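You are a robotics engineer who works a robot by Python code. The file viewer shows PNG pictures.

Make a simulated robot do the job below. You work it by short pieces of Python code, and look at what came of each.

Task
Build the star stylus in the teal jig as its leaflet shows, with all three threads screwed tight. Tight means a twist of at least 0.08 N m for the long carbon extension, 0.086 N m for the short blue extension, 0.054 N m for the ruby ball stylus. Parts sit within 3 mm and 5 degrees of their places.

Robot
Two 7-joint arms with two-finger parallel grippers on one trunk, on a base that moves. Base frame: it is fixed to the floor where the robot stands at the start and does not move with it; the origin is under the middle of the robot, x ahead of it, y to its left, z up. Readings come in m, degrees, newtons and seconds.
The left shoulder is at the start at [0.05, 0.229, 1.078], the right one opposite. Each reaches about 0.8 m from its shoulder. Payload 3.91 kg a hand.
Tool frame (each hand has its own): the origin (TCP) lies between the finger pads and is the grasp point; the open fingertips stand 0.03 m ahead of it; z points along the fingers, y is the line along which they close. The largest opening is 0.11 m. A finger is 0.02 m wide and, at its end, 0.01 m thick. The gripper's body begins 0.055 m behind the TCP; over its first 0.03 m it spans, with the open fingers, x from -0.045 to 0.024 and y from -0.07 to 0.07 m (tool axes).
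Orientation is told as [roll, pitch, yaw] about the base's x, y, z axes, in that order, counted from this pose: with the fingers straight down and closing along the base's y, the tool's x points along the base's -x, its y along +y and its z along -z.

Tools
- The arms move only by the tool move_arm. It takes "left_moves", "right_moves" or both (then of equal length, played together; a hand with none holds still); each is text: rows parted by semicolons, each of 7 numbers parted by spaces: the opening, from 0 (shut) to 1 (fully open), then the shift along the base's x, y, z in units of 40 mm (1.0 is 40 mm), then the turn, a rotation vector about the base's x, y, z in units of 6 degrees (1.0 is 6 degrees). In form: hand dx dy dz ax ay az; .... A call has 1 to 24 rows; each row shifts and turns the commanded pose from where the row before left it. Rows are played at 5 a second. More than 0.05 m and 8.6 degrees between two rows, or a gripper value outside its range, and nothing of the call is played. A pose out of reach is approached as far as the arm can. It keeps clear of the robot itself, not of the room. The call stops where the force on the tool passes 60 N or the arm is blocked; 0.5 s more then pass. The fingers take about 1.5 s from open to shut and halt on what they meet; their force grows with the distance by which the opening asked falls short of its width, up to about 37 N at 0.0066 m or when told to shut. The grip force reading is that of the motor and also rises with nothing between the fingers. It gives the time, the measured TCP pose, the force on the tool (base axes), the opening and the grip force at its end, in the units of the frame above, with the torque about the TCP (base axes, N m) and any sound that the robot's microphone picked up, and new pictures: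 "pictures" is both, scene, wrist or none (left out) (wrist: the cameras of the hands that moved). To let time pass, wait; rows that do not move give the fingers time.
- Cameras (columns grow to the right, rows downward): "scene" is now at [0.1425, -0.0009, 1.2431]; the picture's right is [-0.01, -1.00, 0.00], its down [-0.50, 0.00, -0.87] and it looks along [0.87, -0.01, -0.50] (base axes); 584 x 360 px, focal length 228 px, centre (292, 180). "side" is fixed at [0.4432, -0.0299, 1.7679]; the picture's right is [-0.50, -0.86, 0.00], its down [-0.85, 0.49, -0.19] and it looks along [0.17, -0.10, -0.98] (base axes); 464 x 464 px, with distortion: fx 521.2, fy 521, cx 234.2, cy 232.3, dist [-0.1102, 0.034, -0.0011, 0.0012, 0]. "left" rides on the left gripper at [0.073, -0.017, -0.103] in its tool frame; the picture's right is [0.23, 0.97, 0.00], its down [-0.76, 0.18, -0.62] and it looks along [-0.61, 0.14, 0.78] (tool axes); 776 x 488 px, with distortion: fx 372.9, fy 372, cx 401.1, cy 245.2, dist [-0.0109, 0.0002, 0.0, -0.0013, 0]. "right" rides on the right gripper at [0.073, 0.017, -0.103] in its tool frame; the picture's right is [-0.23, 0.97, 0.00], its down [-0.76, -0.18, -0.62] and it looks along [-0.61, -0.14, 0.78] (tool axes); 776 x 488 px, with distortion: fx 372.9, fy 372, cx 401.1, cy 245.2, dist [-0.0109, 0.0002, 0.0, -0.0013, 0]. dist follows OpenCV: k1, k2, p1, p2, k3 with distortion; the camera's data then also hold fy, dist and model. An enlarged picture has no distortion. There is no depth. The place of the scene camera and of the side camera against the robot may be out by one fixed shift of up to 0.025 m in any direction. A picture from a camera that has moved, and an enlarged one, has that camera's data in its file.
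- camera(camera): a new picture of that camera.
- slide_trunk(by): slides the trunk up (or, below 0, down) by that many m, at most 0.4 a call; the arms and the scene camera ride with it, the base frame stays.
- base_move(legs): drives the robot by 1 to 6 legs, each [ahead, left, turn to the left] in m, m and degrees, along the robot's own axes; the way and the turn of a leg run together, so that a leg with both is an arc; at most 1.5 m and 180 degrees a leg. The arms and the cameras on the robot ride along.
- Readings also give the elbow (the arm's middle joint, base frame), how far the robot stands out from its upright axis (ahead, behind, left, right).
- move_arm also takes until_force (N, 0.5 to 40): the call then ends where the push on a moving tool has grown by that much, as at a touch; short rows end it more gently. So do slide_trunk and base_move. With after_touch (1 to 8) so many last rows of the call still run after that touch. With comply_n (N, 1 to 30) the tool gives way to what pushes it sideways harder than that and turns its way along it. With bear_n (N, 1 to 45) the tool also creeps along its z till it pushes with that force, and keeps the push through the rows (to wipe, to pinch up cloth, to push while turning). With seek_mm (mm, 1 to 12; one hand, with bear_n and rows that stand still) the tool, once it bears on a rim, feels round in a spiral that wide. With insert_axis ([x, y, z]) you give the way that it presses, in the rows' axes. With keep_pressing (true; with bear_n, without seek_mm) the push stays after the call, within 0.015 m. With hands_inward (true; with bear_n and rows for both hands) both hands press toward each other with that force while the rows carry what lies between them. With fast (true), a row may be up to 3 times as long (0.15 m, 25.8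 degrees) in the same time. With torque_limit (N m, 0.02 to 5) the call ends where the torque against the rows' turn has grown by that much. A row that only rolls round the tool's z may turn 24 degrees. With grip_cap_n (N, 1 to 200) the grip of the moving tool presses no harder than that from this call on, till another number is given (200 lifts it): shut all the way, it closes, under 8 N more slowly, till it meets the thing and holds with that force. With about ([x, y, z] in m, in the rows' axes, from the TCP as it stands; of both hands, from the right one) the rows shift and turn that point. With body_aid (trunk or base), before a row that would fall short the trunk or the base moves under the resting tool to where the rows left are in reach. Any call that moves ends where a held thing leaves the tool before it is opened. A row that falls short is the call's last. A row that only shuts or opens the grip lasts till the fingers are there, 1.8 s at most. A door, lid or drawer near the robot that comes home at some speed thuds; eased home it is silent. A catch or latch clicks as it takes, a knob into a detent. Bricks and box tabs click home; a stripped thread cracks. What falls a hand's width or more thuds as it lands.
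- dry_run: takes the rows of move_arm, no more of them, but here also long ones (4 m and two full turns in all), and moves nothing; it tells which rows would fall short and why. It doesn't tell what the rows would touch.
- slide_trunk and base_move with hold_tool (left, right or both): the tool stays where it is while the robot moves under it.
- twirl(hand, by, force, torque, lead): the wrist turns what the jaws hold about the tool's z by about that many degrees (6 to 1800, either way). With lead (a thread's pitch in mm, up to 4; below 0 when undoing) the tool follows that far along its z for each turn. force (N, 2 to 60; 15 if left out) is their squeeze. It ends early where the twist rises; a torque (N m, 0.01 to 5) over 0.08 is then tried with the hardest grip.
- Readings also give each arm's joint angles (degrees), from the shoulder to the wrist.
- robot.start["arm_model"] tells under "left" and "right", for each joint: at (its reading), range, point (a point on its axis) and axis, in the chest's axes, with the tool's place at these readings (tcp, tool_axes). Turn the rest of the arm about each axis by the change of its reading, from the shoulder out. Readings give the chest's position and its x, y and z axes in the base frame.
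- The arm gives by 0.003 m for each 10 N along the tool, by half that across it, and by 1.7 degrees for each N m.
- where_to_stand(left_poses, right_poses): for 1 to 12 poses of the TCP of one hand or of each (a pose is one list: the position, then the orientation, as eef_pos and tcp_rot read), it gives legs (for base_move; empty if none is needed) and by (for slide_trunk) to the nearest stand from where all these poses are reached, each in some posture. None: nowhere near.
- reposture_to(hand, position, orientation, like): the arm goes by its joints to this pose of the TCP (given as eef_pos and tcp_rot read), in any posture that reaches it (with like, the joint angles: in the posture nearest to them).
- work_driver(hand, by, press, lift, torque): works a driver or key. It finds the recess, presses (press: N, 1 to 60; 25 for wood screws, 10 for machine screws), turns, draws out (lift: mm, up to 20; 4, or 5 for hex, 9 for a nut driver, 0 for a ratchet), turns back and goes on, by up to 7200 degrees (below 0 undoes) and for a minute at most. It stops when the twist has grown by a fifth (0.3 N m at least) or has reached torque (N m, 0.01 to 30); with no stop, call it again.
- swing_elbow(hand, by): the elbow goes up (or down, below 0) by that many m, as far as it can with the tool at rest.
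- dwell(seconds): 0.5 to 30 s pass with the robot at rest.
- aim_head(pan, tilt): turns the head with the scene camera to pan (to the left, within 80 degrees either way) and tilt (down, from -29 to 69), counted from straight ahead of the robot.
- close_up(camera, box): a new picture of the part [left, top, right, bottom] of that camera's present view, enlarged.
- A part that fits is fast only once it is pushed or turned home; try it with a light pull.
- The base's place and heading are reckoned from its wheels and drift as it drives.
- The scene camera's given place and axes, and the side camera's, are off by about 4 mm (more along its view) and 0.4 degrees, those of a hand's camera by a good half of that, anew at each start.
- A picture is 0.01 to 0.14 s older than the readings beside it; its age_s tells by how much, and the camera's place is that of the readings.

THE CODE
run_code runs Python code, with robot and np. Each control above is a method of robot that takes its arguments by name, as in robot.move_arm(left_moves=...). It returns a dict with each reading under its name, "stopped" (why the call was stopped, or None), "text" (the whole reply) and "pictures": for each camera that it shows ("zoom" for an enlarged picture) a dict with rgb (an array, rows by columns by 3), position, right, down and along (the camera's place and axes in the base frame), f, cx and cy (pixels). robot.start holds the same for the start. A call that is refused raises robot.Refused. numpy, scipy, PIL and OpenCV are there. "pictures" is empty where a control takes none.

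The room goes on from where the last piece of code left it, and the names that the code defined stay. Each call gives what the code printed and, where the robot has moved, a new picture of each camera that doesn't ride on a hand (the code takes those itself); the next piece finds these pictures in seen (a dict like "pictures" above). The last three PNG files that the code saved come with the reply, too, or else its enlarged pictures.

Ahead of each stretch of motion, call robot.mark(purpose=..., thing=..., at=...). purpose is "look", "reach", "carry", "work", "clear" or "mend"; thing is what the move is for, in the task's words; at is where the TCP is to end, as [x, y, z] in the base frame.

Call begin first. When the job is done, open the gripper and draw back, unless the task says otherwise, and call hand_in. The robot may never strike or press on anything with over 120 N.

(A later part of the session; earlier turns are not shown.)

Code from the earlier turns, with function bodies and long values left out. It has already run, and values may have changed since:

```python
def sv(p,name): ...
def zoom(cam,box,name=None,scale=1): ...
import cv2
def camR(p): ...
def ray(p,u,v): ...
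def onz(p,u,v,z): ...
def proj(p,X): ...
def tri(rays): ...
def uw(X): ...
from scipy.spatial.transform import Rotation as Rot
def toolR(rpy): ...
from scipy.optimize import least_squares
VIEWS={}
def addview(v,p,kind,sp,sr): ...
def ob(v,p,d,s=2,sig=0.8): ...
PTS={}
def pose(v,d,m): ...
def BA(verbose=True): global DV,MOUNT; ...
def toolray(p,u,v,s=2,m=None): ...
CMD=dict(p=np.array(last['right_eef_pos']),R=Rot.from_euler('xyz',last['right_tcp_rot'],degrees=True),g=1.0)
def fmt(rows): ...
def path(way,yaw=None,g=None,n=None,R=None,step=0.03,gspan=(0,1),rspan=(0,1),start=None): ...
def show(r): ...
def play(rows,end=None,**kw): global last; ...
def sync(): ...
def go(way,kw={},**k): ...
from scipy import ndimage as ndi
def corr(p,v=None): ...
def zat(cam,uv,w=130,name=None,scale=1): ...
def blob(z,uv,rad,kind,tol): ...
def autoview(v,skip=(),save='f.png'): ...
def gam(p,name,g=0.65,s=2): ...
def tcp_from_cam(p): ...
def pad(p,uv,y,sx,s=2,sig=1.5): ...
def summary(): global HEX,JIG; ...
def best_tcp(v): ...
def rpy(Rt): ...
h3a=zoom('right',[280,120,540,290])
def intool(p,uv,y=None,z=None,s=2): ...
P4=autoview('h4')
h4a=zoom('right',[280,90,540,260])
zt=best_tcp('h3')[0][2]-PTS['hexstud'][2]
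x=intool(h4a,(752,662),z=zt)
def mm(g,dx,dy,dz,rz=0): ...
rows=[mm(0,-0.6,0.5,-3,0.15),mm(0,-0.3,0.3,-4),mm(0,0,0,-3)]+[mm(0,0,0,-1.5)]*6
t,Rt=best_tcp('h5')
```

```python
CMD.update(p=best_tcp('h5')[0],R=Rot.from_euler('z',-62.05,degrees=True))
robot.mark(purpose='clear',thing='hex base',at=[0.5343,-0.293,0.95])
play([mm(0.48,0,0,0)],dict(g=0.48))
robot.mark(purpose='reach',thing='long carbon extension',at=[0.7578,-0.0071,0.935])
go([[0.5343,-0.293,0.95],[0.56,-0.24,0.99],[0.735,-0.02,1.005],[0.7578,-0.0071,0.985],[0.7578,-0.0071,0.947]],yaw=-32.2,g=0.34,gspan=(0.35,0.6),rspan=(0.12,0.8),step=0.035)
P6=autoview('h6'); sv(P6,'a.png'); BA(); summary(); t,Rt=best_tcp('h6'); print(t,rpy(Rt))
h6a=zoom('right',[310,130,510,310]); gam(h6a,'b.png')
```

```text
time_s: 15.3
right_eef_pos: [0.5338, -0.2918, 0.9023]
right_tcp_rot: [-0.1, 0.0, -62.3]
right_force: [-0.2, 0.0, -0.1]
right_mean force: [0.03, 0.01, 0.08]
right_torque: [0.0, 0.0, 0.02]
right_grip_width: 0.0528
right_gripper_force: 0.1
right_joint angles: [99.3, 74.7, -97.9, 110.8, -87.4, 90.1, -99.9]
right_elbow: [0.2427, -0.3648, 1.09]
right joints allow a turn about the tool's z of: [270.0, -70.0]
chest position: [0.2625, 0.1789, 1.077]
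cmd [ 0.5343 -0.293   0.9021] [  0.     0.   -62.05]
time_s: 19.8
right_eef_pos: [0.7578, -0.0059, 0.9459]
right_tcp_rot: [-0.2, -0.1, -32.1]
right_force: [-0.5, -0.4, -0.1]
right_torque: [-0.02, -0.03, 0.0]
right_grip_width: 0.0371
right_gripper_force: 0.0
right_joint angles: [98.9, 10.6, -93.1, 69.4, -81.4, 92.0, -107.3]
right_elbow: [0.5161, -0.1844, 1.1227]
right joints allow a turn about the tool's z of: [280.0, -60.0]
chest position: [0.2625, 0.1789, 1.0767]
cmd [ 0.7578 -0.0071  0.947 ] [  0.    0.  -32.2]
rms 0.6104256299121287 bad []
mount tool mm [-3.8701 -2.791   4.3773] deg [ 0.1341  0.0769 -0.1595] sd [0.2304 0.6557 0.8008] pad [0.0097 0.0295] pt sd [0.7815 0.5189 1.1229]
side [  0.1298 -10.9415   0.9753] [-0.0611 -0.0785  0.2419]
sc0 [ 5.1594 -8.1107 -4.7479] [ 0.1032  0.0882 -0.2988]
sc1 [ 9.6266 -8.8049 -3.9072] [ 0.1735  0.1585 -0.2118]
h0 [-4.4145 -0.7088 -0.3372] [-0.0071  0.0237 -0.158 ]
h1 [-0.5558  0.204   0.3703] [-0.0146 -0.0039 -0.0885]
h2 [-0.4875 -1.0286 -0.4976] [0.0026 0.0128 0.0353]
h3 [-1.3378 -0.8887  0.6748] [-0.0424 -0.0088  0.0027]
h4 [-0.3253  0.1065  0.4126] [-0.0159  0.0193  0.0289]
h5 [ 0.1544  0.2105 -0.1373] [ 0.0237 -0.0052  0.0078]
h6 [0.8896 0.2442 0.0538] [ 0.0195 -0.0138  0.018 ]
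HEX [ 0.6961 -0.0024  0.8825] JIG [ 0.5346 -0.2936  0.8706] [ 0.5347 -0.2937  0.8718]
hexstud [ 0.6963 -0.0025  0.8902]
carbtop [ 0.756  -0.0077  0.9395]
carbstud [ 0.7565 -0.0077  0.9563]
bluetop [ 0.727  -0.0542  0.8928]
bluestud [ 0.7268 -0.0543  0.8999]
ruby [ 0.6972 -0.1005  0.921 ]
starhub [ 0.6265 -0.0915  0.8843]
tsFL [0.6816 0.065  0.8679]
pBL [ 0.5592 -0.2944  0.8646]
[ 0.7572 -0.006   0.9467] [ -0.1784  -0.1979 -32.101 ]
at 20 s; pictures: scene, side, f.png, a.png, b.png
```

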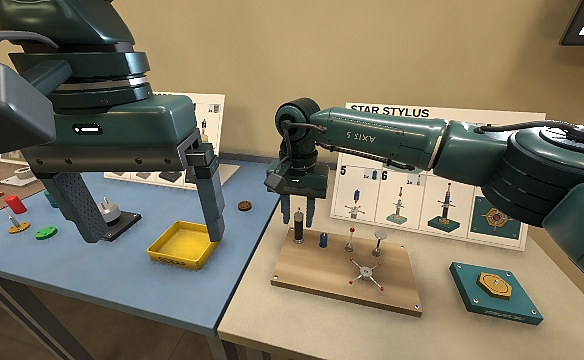

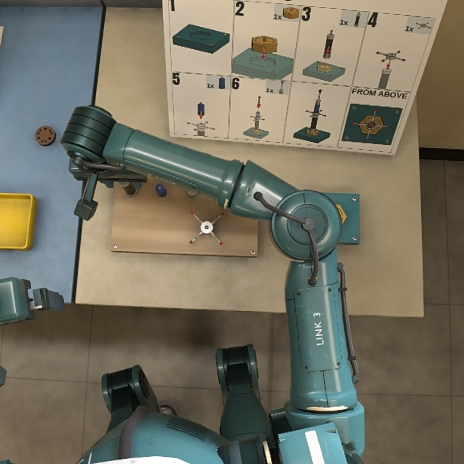

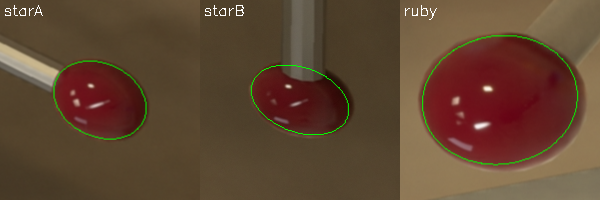

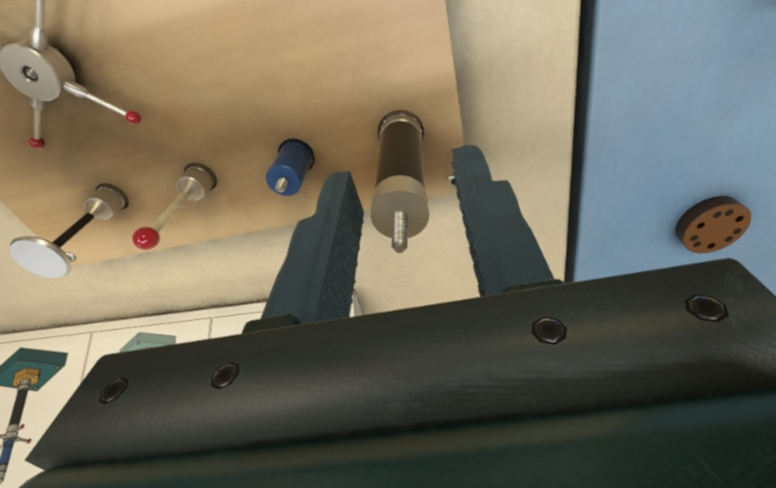

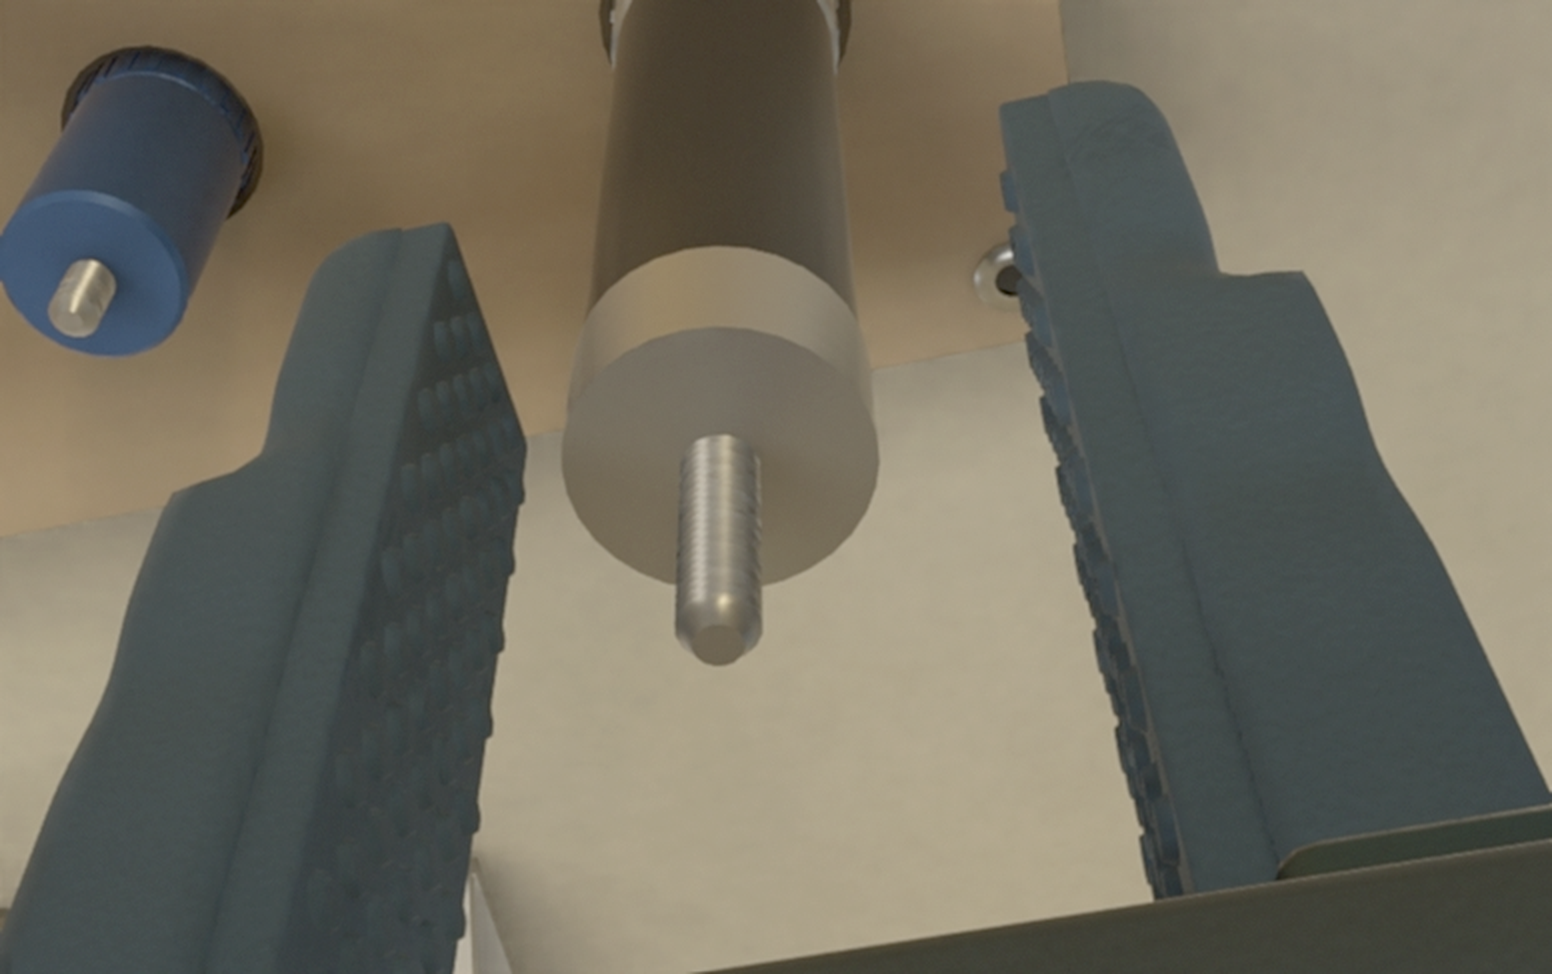

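```python
import inspect
def blob(z,uv,rad,kind,tol):
    im=cv2.GaussianBlur(z['rgb'],(0,0),1.2).astype(float)
    masks=[(im[...,0]>1.7*im[...,1])&(im[...,0]>18)&(im[...,2]>0.6*im[...,1])] if kind=='red' else [im.max(2)<t for t in (50,70,95)]
    for m in masks:
        lab,n=ndi.label(m); best=None; ar=np.bincount(lab.ravel())
        for i in range(1,n+1):
            if ar[i]<0.45*np.pi*rad**2 or ar[i]>3*np.pi*rad**2: continue
            mk=(lab==i)
            if mk[0].any() or mk[-1].any() or mk[:,0].any() or mk[:,-1].any(): continue
            c=max(cv2.findContours(mk.astype(np.uint8),cv2.RETR_EXTERNAL,cv2.CHAIN_APPROX_NONE)[0],key=len); hull=cv2.convexHull(c)
            if cv2.contourArea(c)<0.85*cv2.contourArea(hull) or len(hull)<6: continue
            e=cv2.fitEllipse(hull); cc=np.array(e[0]); dd=np.linalg.norm(cc-uv)
            if dd<tol and (best is None or dd<best[0]): best=(dd,cc,e)
        if best: return best
P6=autoview('h6')
ob('h6',h6a,{'carbstud':(719,644),'carbtop':(720,464),'bluestud':(73,320),'bluetop':(91,279)},sig=1.2)
pad(h6a,(1001,104),0.01935,1); pad(h6a,(447,221),-0.01935,1); pad(h6a,(528,441),-0.01935,-1)
BA(); summary(); t,Rt=best_tcp('h6'); print(t,rpy(Rt))
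for n in ('carbtop','carbstud'): print(n,Rt.T@(PTS[n]-t)*1000,(PTS[n]-t)*1000)
z=zat('right',(400,215)); gam(z,'a.png',0.8)
q=corr(z,'h6'); print([proj(q,PTS['carbtop']+Rt@[0.0025,0,-h/1000])*2 for h in (0,2,4,6,8,10,12,14)])
c6=zoom('scene',[445,250,545,315]); gam(c6,'b.png',0.8)
```

```text
rms 0.6164094499793403 bad []
mount tool mm [-3.9199 -2.753   4.4228] deg [ 0.118   0.0668 -0.1647] sd [0.214  0.6542 0.7997] pad [0.0097 0.0295] pt sd [0.7555 0.4997 1.1196]
side [  0.0923 -11.26     0.8946] [-0.0465 -0.0867  0.2325]
sc0 [ 5.2428 -8.1918 -4.8119] [ 0.1129  0.0758 -0.3119]
sc1 [ 9.6905 -9.0036 -3.8648] [ 0.1876  0.1471 -0.2232]
h0 [-4.3937 -0.6526 -0.3716] [-0.0024  0.0278 -0.1771]
h1 [-0.5846  0.1309  0.378 ] [ 0.0008 -0.01   -0.1024]
h2 [-0.4472 -1.1192 -0.5093] [-0.0016  0.0172  0.0223]
h3 [-1.2819 -1.0151  0.6645] [-0.0377 -0.0005 -0.0064]
h4 [-0.3241  0.1084  0.4354] [-0.0152  0.017   0.0233]
h5 [ 0.1532  0.2074 -0.1128] [ 0.024  -0.0076  0.0029]
h6 [0.8567 0.3202 0.0455] [ 0.0017 -0.0112  0.0422]
HEX [ 0.6961 -0.0026  0.8826] JIG [ 0.5347 -0.2937  0.8706] [ 0.5347 -0.2938  0.8718]
hexstud [ 0.6964 -0.0026  0.8903]
carbtop [ 0.7561 -0.0078  0.9394]
carbstud [ 0.7563 -0.008   0.9568]
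bluetop [ 0.7268 -0.0544  0.8933]
bluestud [ 0.727  -0.0545  0.8999]
ruby [ 0.6973 -0.1007  0.9209]
starhub [ 0.6266 -0.0916  0.8844]
tsFL [0.6817 0.0648 0.8679]
pBL [ 0.5593 -0.2944  0.8647]
[ 0.7572 -0.006   0.9467] [ -0.1949  -0.2051 -32.0767]
carbtop [-0.0368 -2.151   7.2453] [-1.1023 -1.8768 -7.2377]
carbstud [ -0.3804  -2.1916 -10.1448] [-0.854  -2.0105 10.1534]
[array([752.9488, 432.2613]), array([752.4963, 471.5073]), array([752.0322, 511.7592]), array([751.5561, 553.0563]), array([751.0675, 595.4396]), array([750.5658, 638.9527]), array([750.0506, 683.6414]), array([749.5212, 729.5539])]
at 20 s; pictures: f.png, a.png, b.png
```

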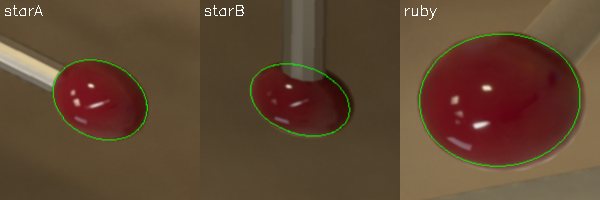

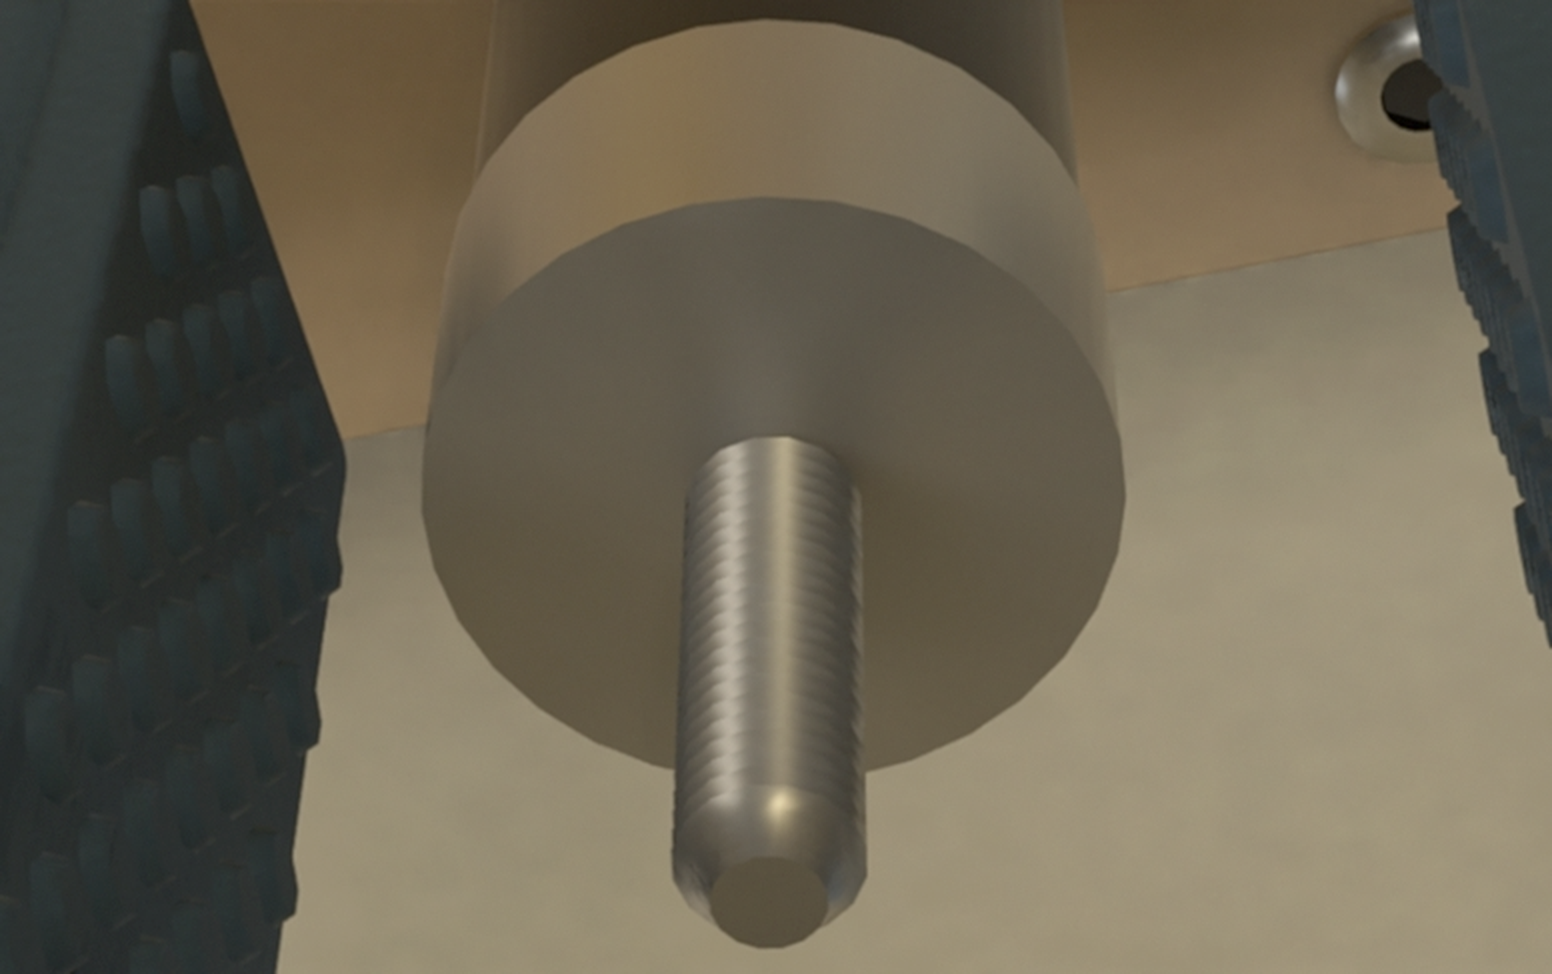

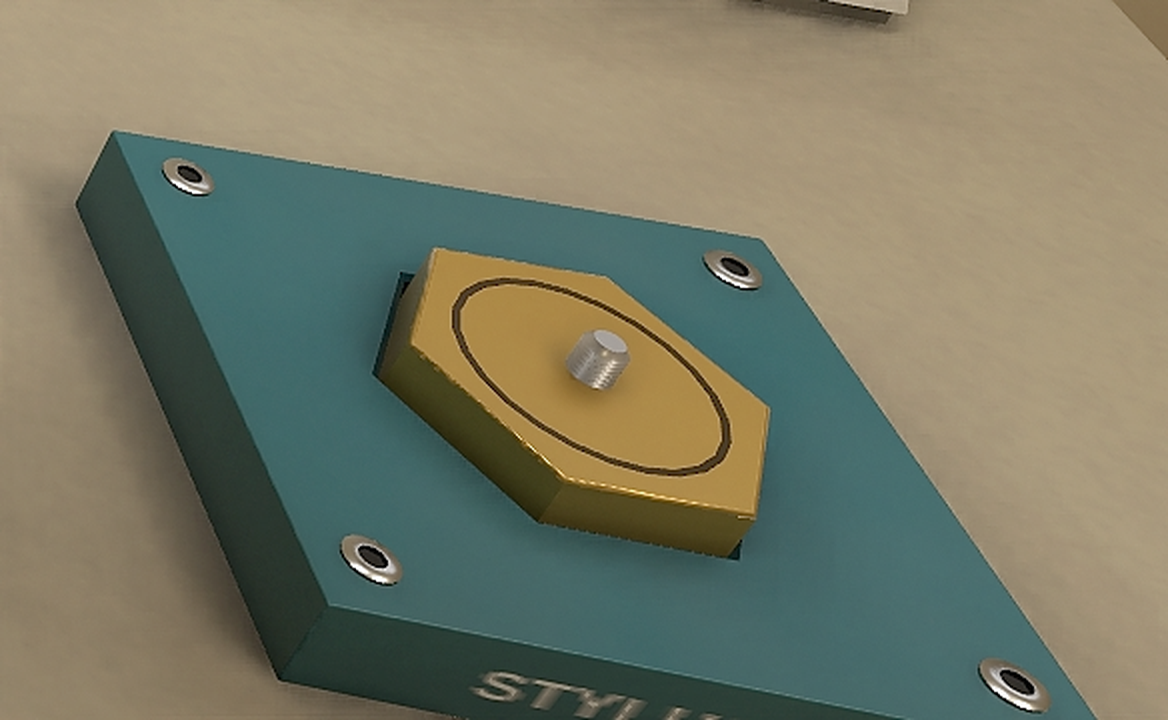

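```python
play([mm(0.34,-0.5,-0.9,-4),mm(0.32,-0.4,-0.7,-5),mm(0.28,0,0,-3)],dict(g=0.28,p=CMD['p']+[-0.0009,-0.0016,-0.012]))
P7=autoview('h7',skip=('starB',))
h7a=zoom('right',[270,115,510,310]); gam(h7a,'b.png')
```

```text
time_s: 20.8
right_eef_pos: [0.7565, -0.0082, 0.9351]
right_tcp_rot: [-0.2, -0.1, -32.1]
right_force: [-0.3, -0.7, -0.2]
right_torque: [0.01, -0.01, -0.03]
right_grip_width: 0.0312
right_gripper_force: 0.1
right_joint angles: [97.9, 11.2, -93.5, 70.3, -82.1, 90.9, -107.1]
right_elbow: [0.5191, -0.1899, 1.1172]
right joints allow a turn about the tool's z of: [280.0, -60.0]
chest position: [0.2625, 0.1789, 1.0767]
cmd [ 0.7569 -0.0087  0.935 ] [  0.    0.  -32.2]
at 21 s; pictures: scene, side, f.png, b.png
```

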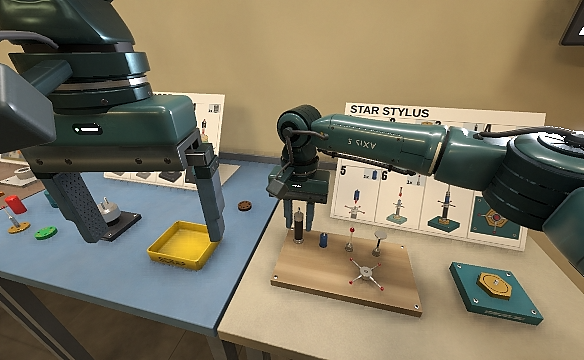

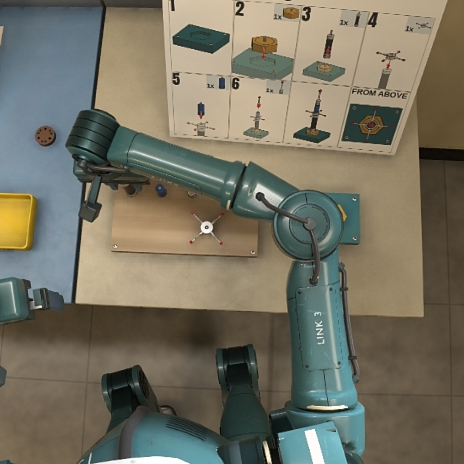

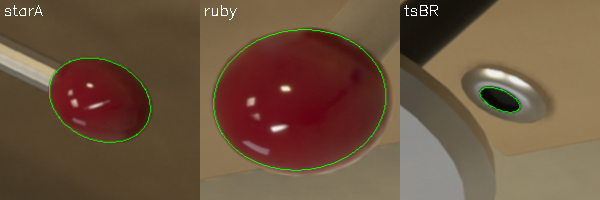

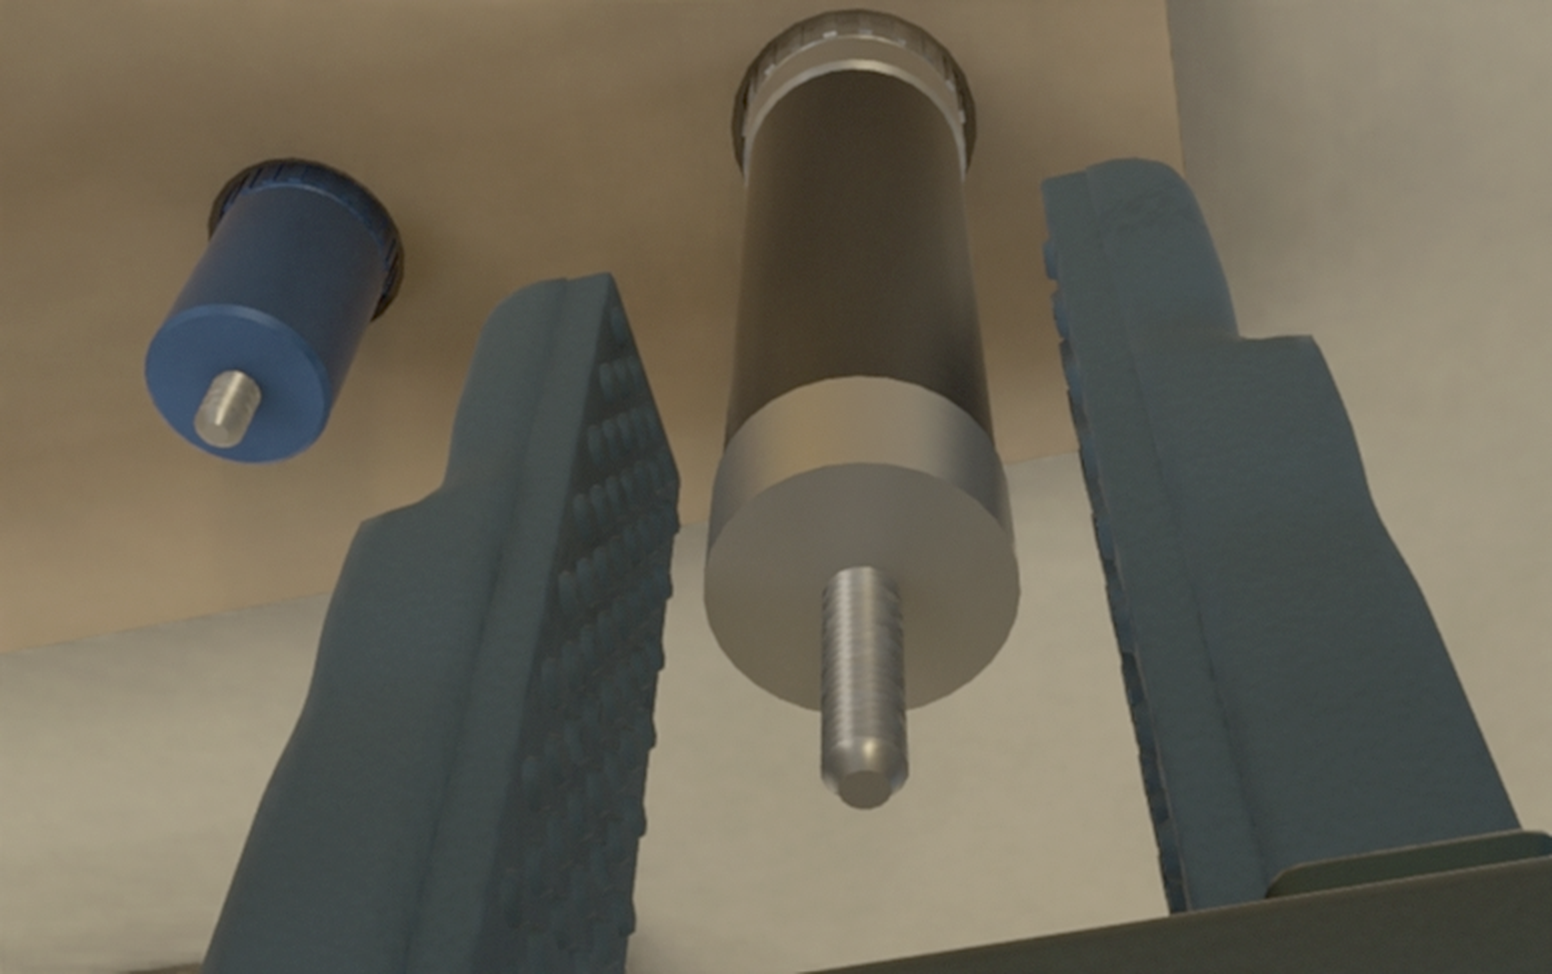

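```python
ob('h7',h7a,{'carbstud':(864,789),'carbtop':(862,597),'bluestud':(217,432),'bluetop':(236,390)},sig=1.2)
BA(False); t,Rt=best_tcp('h7'); print(t,rpy(Rt))
for n in ('carbtop','carbstud'): print(n,Rt.T@(PTS[n]-t)*1000,(PTS[n]-t)*1000)
e=Rt.T@(PTS['carbtop']-t)*1000
if abs(e[0])<0.5 and abs(e[1])<0.8:
    play([[0,0,0,0,0,0,0]],dict(g=0),grip_cap_n=30)
    h8a=zoom('right',[270,115,510,310]); gam(h8a,'b.png')
```

```text
[ 0.7562 -0.0078  0.9348] [ -0.2608  -0.0639 -32.1578]
carbtop [ 0.2506  0.3707 -4.4212] [-0.0083  0.4669  4.4191]
carbstud [ -0.0092   0.2606 -21.9412] [ 0.179   0.3133 21.9398]
time_s: 21.8
right_eef_pos: [0.7564, -0.0081, 0.935]
right_tcp_rot: [-0.2, -0.1, -32.1]
right_force: [-0.2, -0.2, 0.1]
right_mean force: [0.34, -0.15, -0.14]
right_torque: [-0.03, 0.02, 0.02]
right_grip_width: 0.0189
right_gripper_force: 28.8
right_joint angles: [97.9, 11.2, -93.5, 70.3, -82.1, 90.9, -107.1]
right_elbow: [0.5191, -0.1899, 1.1172]
right joints allow a turn about the tool's z of: [280.0, -60.0]
chest position: [0.2625, 0.1789, 1.0767]
cmd [ 0.7569 -0.0087  0.935 ] [  0.    0.  -32.2]
at 22 s; pictures: scene, side, b.png
```

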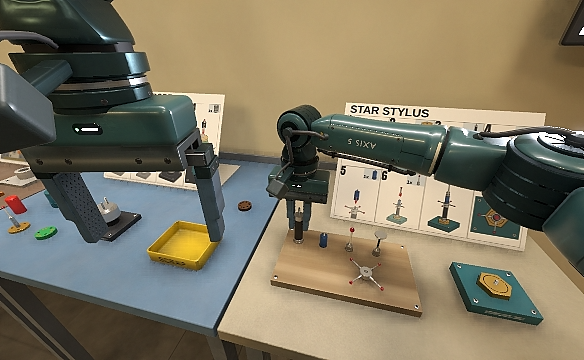

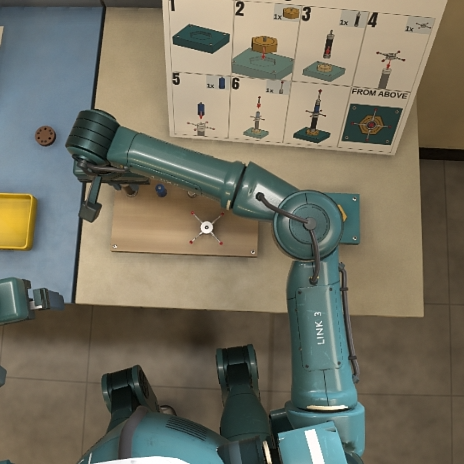

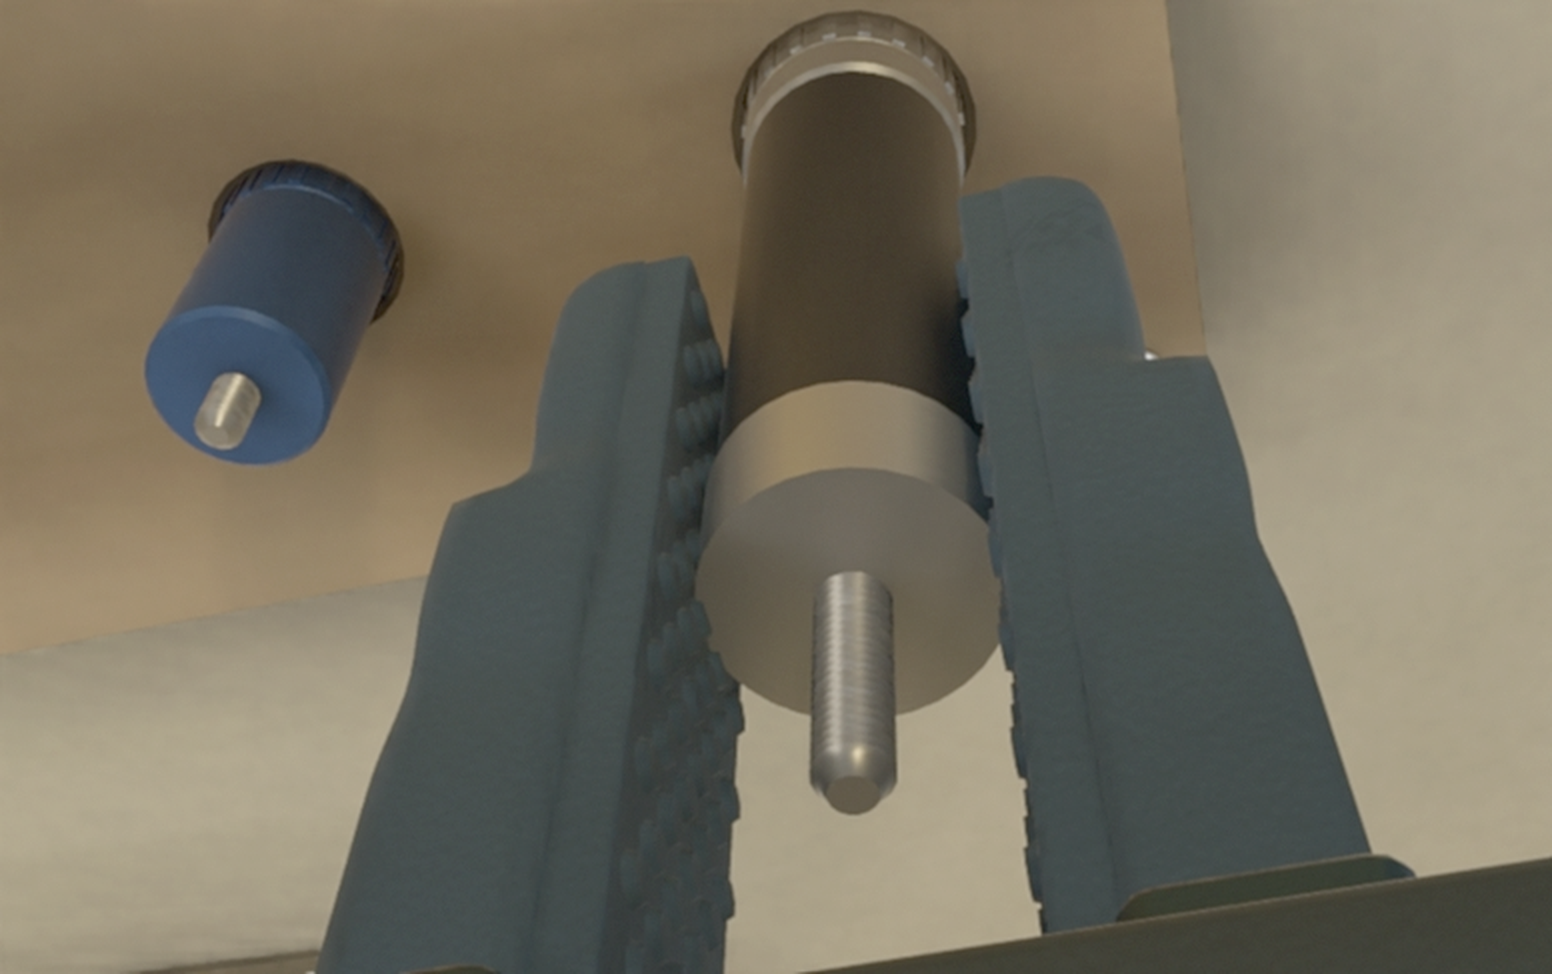

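```python
robot.mark(purpose='carry',thing='long carbon extension',at=[0.5347,-0.2937,0.962])
CMD['p']=np.array([0.7566,-0.0083,0.935])
go([[0.7566,-0.0083,0.985],[0.72,-0.03,1.025],[0.55,-0.27,1.02],[0.5347,-0.2937,1.0],[0.5347,-0.2937,0.975]],yaw=-50,rspan=(0.12,0.85),step=0.032)
P9=autoview('h9'); sv(P9,'a.png'); BA(False); t,Rt=best_tcp('h9'); print(t,rpy(Rt))
h9a=zoom('right',[300,50,510,200]); gam(h9a,'a.png')
c9=zoom('scene',[445,240,555,320]); gam(c9,'b.png',0.8)
```

```text
time_s: 26.5
right_eef_pos: [0.5347, -0.2927, 0.9749]
right_tcp_rot: [-0.1, 0.2, -50.2]
right_force: [0.2, -0.3, -1.5]
right_torque: [-0.02, -0.01, 0.01]
right_grip_width: 0.0189
right_gripper_force: 28.5
right_joint angles: [105.1, 73.2, -91.5, 108.2, -81.7, 100.9, -112.1]
right_elbow: [0.2505, -0.3651, 1.1031]
right joints allow a turn about the tool's z of: [280.0, -60.0]
chest position: [0.2625, 0.1789, 1.0772]
cmd [ 0.5347 -0.2937  0.975 ] [  0.   0. -50.]
[ 0.5343 -0.293   0.9741] [ -0.1387  -0.0471 -50.2946]
at 27 s; pictures: scene, side, f.png, a.png, b.png
```

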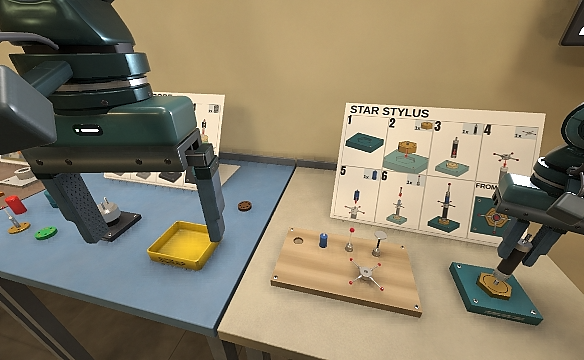

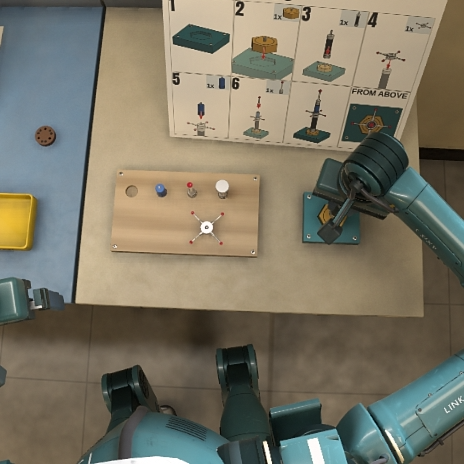

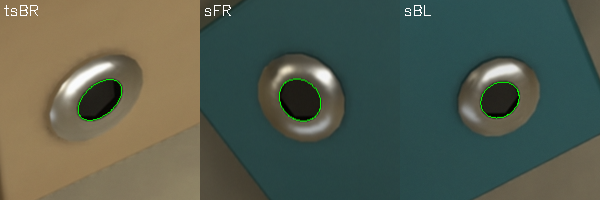

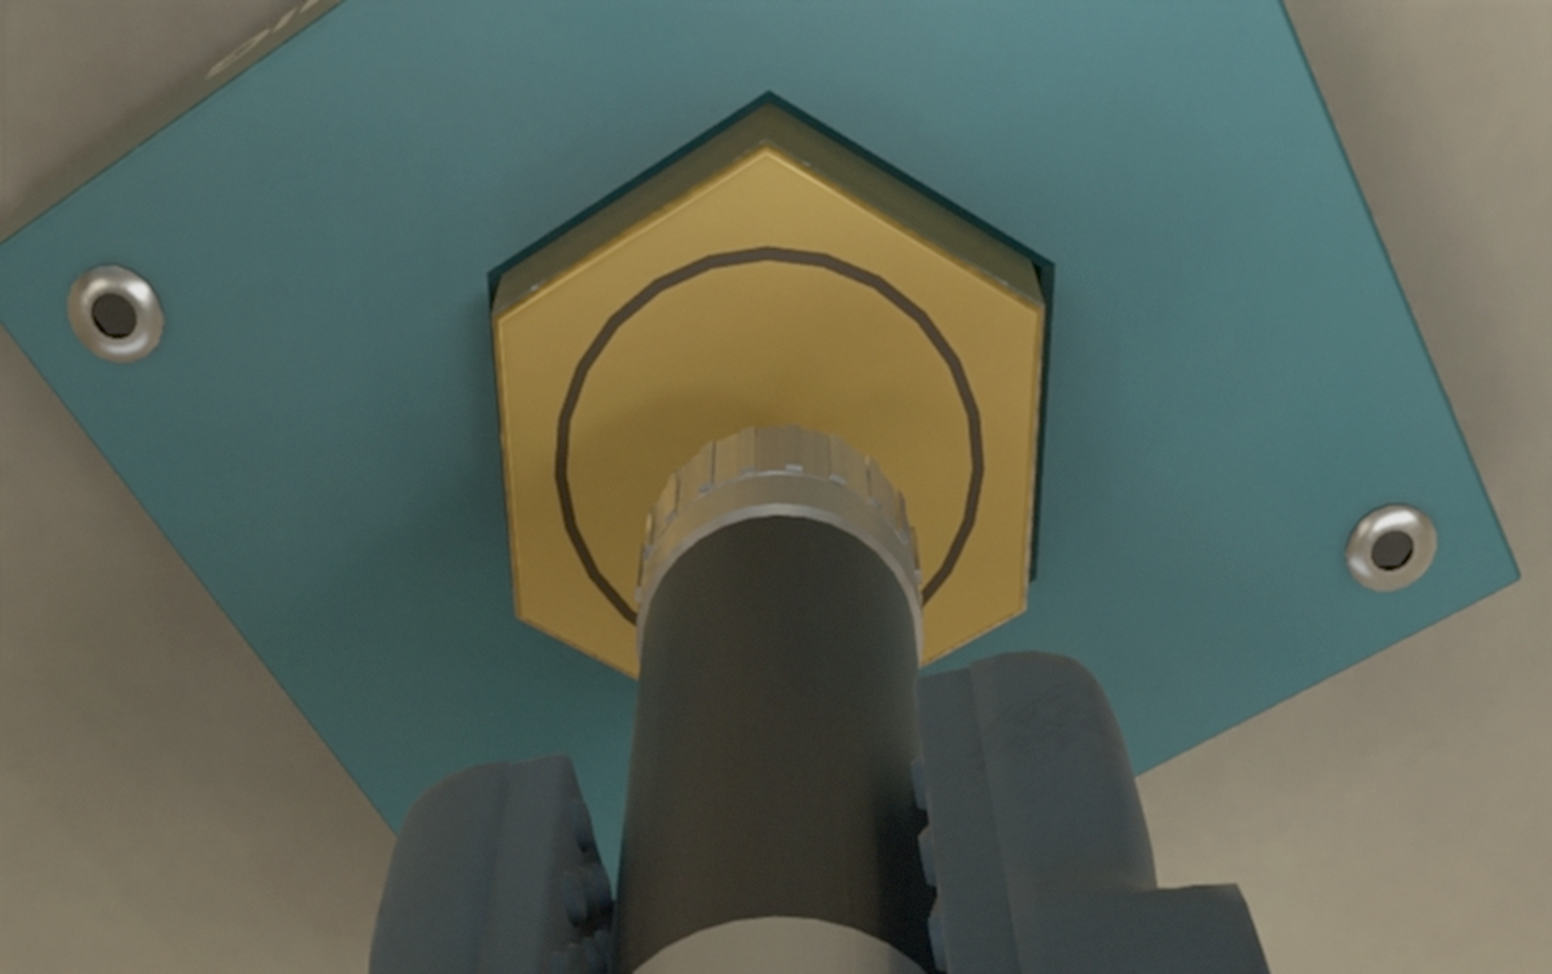

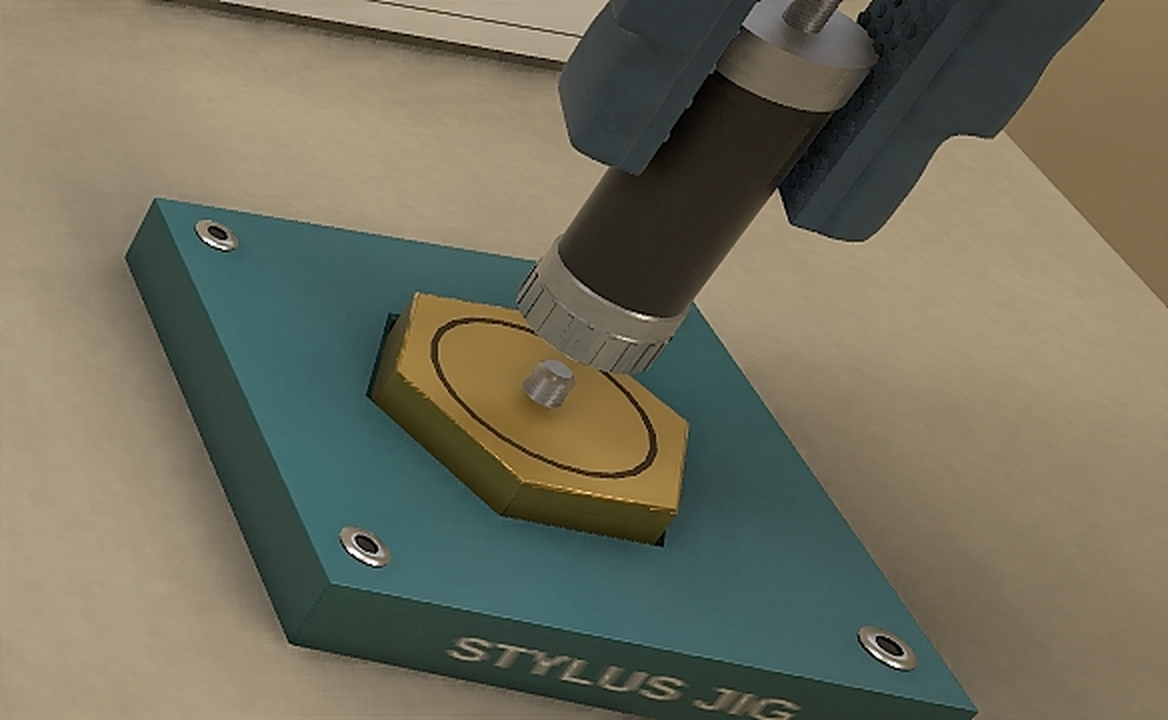

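```python
def fitcircle(views,x0,fix={},s=2):
    rays=[ray(q,(a+.5)/s,(b+.5)/s) for q,pts in views for a,b in pts]
    def res(x):
        return np.r_[[ (np.linalg.norm((o+d*(x[2]-o[2])/d[2])[:2]-x[:2])-x[3])*1000 for o,d in rays],[(x[k]-v)*1e5 for k,v in fix.items()]]
    s_=least_squares(res,x0,x_scale=0.001); return s_.x,np.round(np.sqrt((s_.fun**2).mean()),3)
addview('sc9',c9,'fix',0.015,0.4)
ob('sc9',c9,{'sBL':(217,233),'sFL':(365,544),'sFR':(889,646),'BL':(156,198),'FL':(330,582),'FR':(977,711),'tFL':(290,642),'stud':(557,370),'hL':(365,394),'hBL':(388,313),'hFR':(664,547)})
ob('h9',h9a,{'BL':(1521,576),'hFL':(769,91),'hL':(1055,263),'hFR':(487,273)})
BA(False); t,Rt=best_tcp('h9'); print(t,rpy(Rt),DV['sc9'],DV['sc1'])
qh=corr(h9a,'h9'); qc=corr(c9,'sc9')
ring_h=[(633,617),(598,585),(572,532),(561,465),(578,378),(612,322),(668,280),(768,253),(868,275),(926,320),(964,385),(977,465),(962,535),(927,595)]
ring_c=[(435,352),(447,328),(490,319),(520,323),(450,395),(490,435),(550,466),(604,476),(640,466),(654,441),(640,405),(610,375)]
print(fitcircle([(qh,ring_h),(qc,ring_c)],[0.5347,-0.2937,0.8806,0.017]))
C0=fitcircle([(qh,ring_h)],[0.5347,-0.2937,0.8806,0.017],{2:0.8808}); print(C0)
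rim_h=[(648,510),(670,475),(714,440),(755,427),(800,426),(835,436),(868,455),(900,492),(914,530)]
rim_c=[(517,305),(532,329),(560,351),(592,367),(625,375),(648,370)]
print(fitcircle([(qh,rim_h),(qc,rim_c)],[0.5347,-0.2937,0.90,0.01]))
print(t+Rt@[0.3,0,75]/1000)
```

```text
[ 0.5343 -0.293   0.9741] [ -0.1398  -0.0475 -50.2922] [ 0.0084 -0.0078 -0.0049  0.0017  0.0008 -0.0028] [ 0.0093 -0.0086 -0.0038  0.004   0.0026 -0.0036]
(array([ 0.5343, -0.2935,  0.8792,  0.0172]), np.float64(0.454))
(array([ 0.534 , -0.2928,  0.8808,  0.0169]), np.float64(0.097))
(array([ 0.5345, -0.2926,  0.8998,  0.0104]), np.float64(0.049))
[ 0.534  -0.2929  0.8991]
at 27 s; pictures: none, as the robot has not moved
```

```python
rows=[mm(0,-0.1,-0.2,-4),mm(0,0,-0.1,-4),mm(0,0,0,-2)]+[mm(0,0,0,-1)]*10
play(rows,until_force=3)
P10=autoview('h10'); BA(False); t,Rt=best_tcp('h10'); print(t,rpy(Rt))
h10a=zoom('right',[300,50,510,300]); gam(h10a,'a.png')
c10=zoom('scene',[445,240,555,320]); gam(c10,'b.png',0.8)
```

```text
time_s: 29.1
right_eef_pos: [0.5338, -0.2935, 0.9593]
right_tcp_rot: [-0.1, 0.1, -50.2]
right_force: [0.0, -0.4, 0.3]
right_torque: [0.01, -0.03, -0.01]
right_grip_width: 0.0189
right_gripper_force: 28.3
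right_joint angles: [103.2, 73.8, -92.1, 109.1, -83.1, 98.9, -112.2]
right_elbow: [0.2488, -0.3625, 1.1014]
right joints allow a turn about the tool's z of: [280.0, -60.0]
chest position: [0.2625, 0.1789, 1.0772]
stopped in row 10 (right hand): the force on the tool changed by as much as was asked; the commanded pose now lies on the row's line, as far along as the tool got
[ 0.534  -0.2931  0.9587] [ -0.1474  -0.0347 -50.2859]
at 29 s; pictures: scene, side, f.png, a.png, b.png
```

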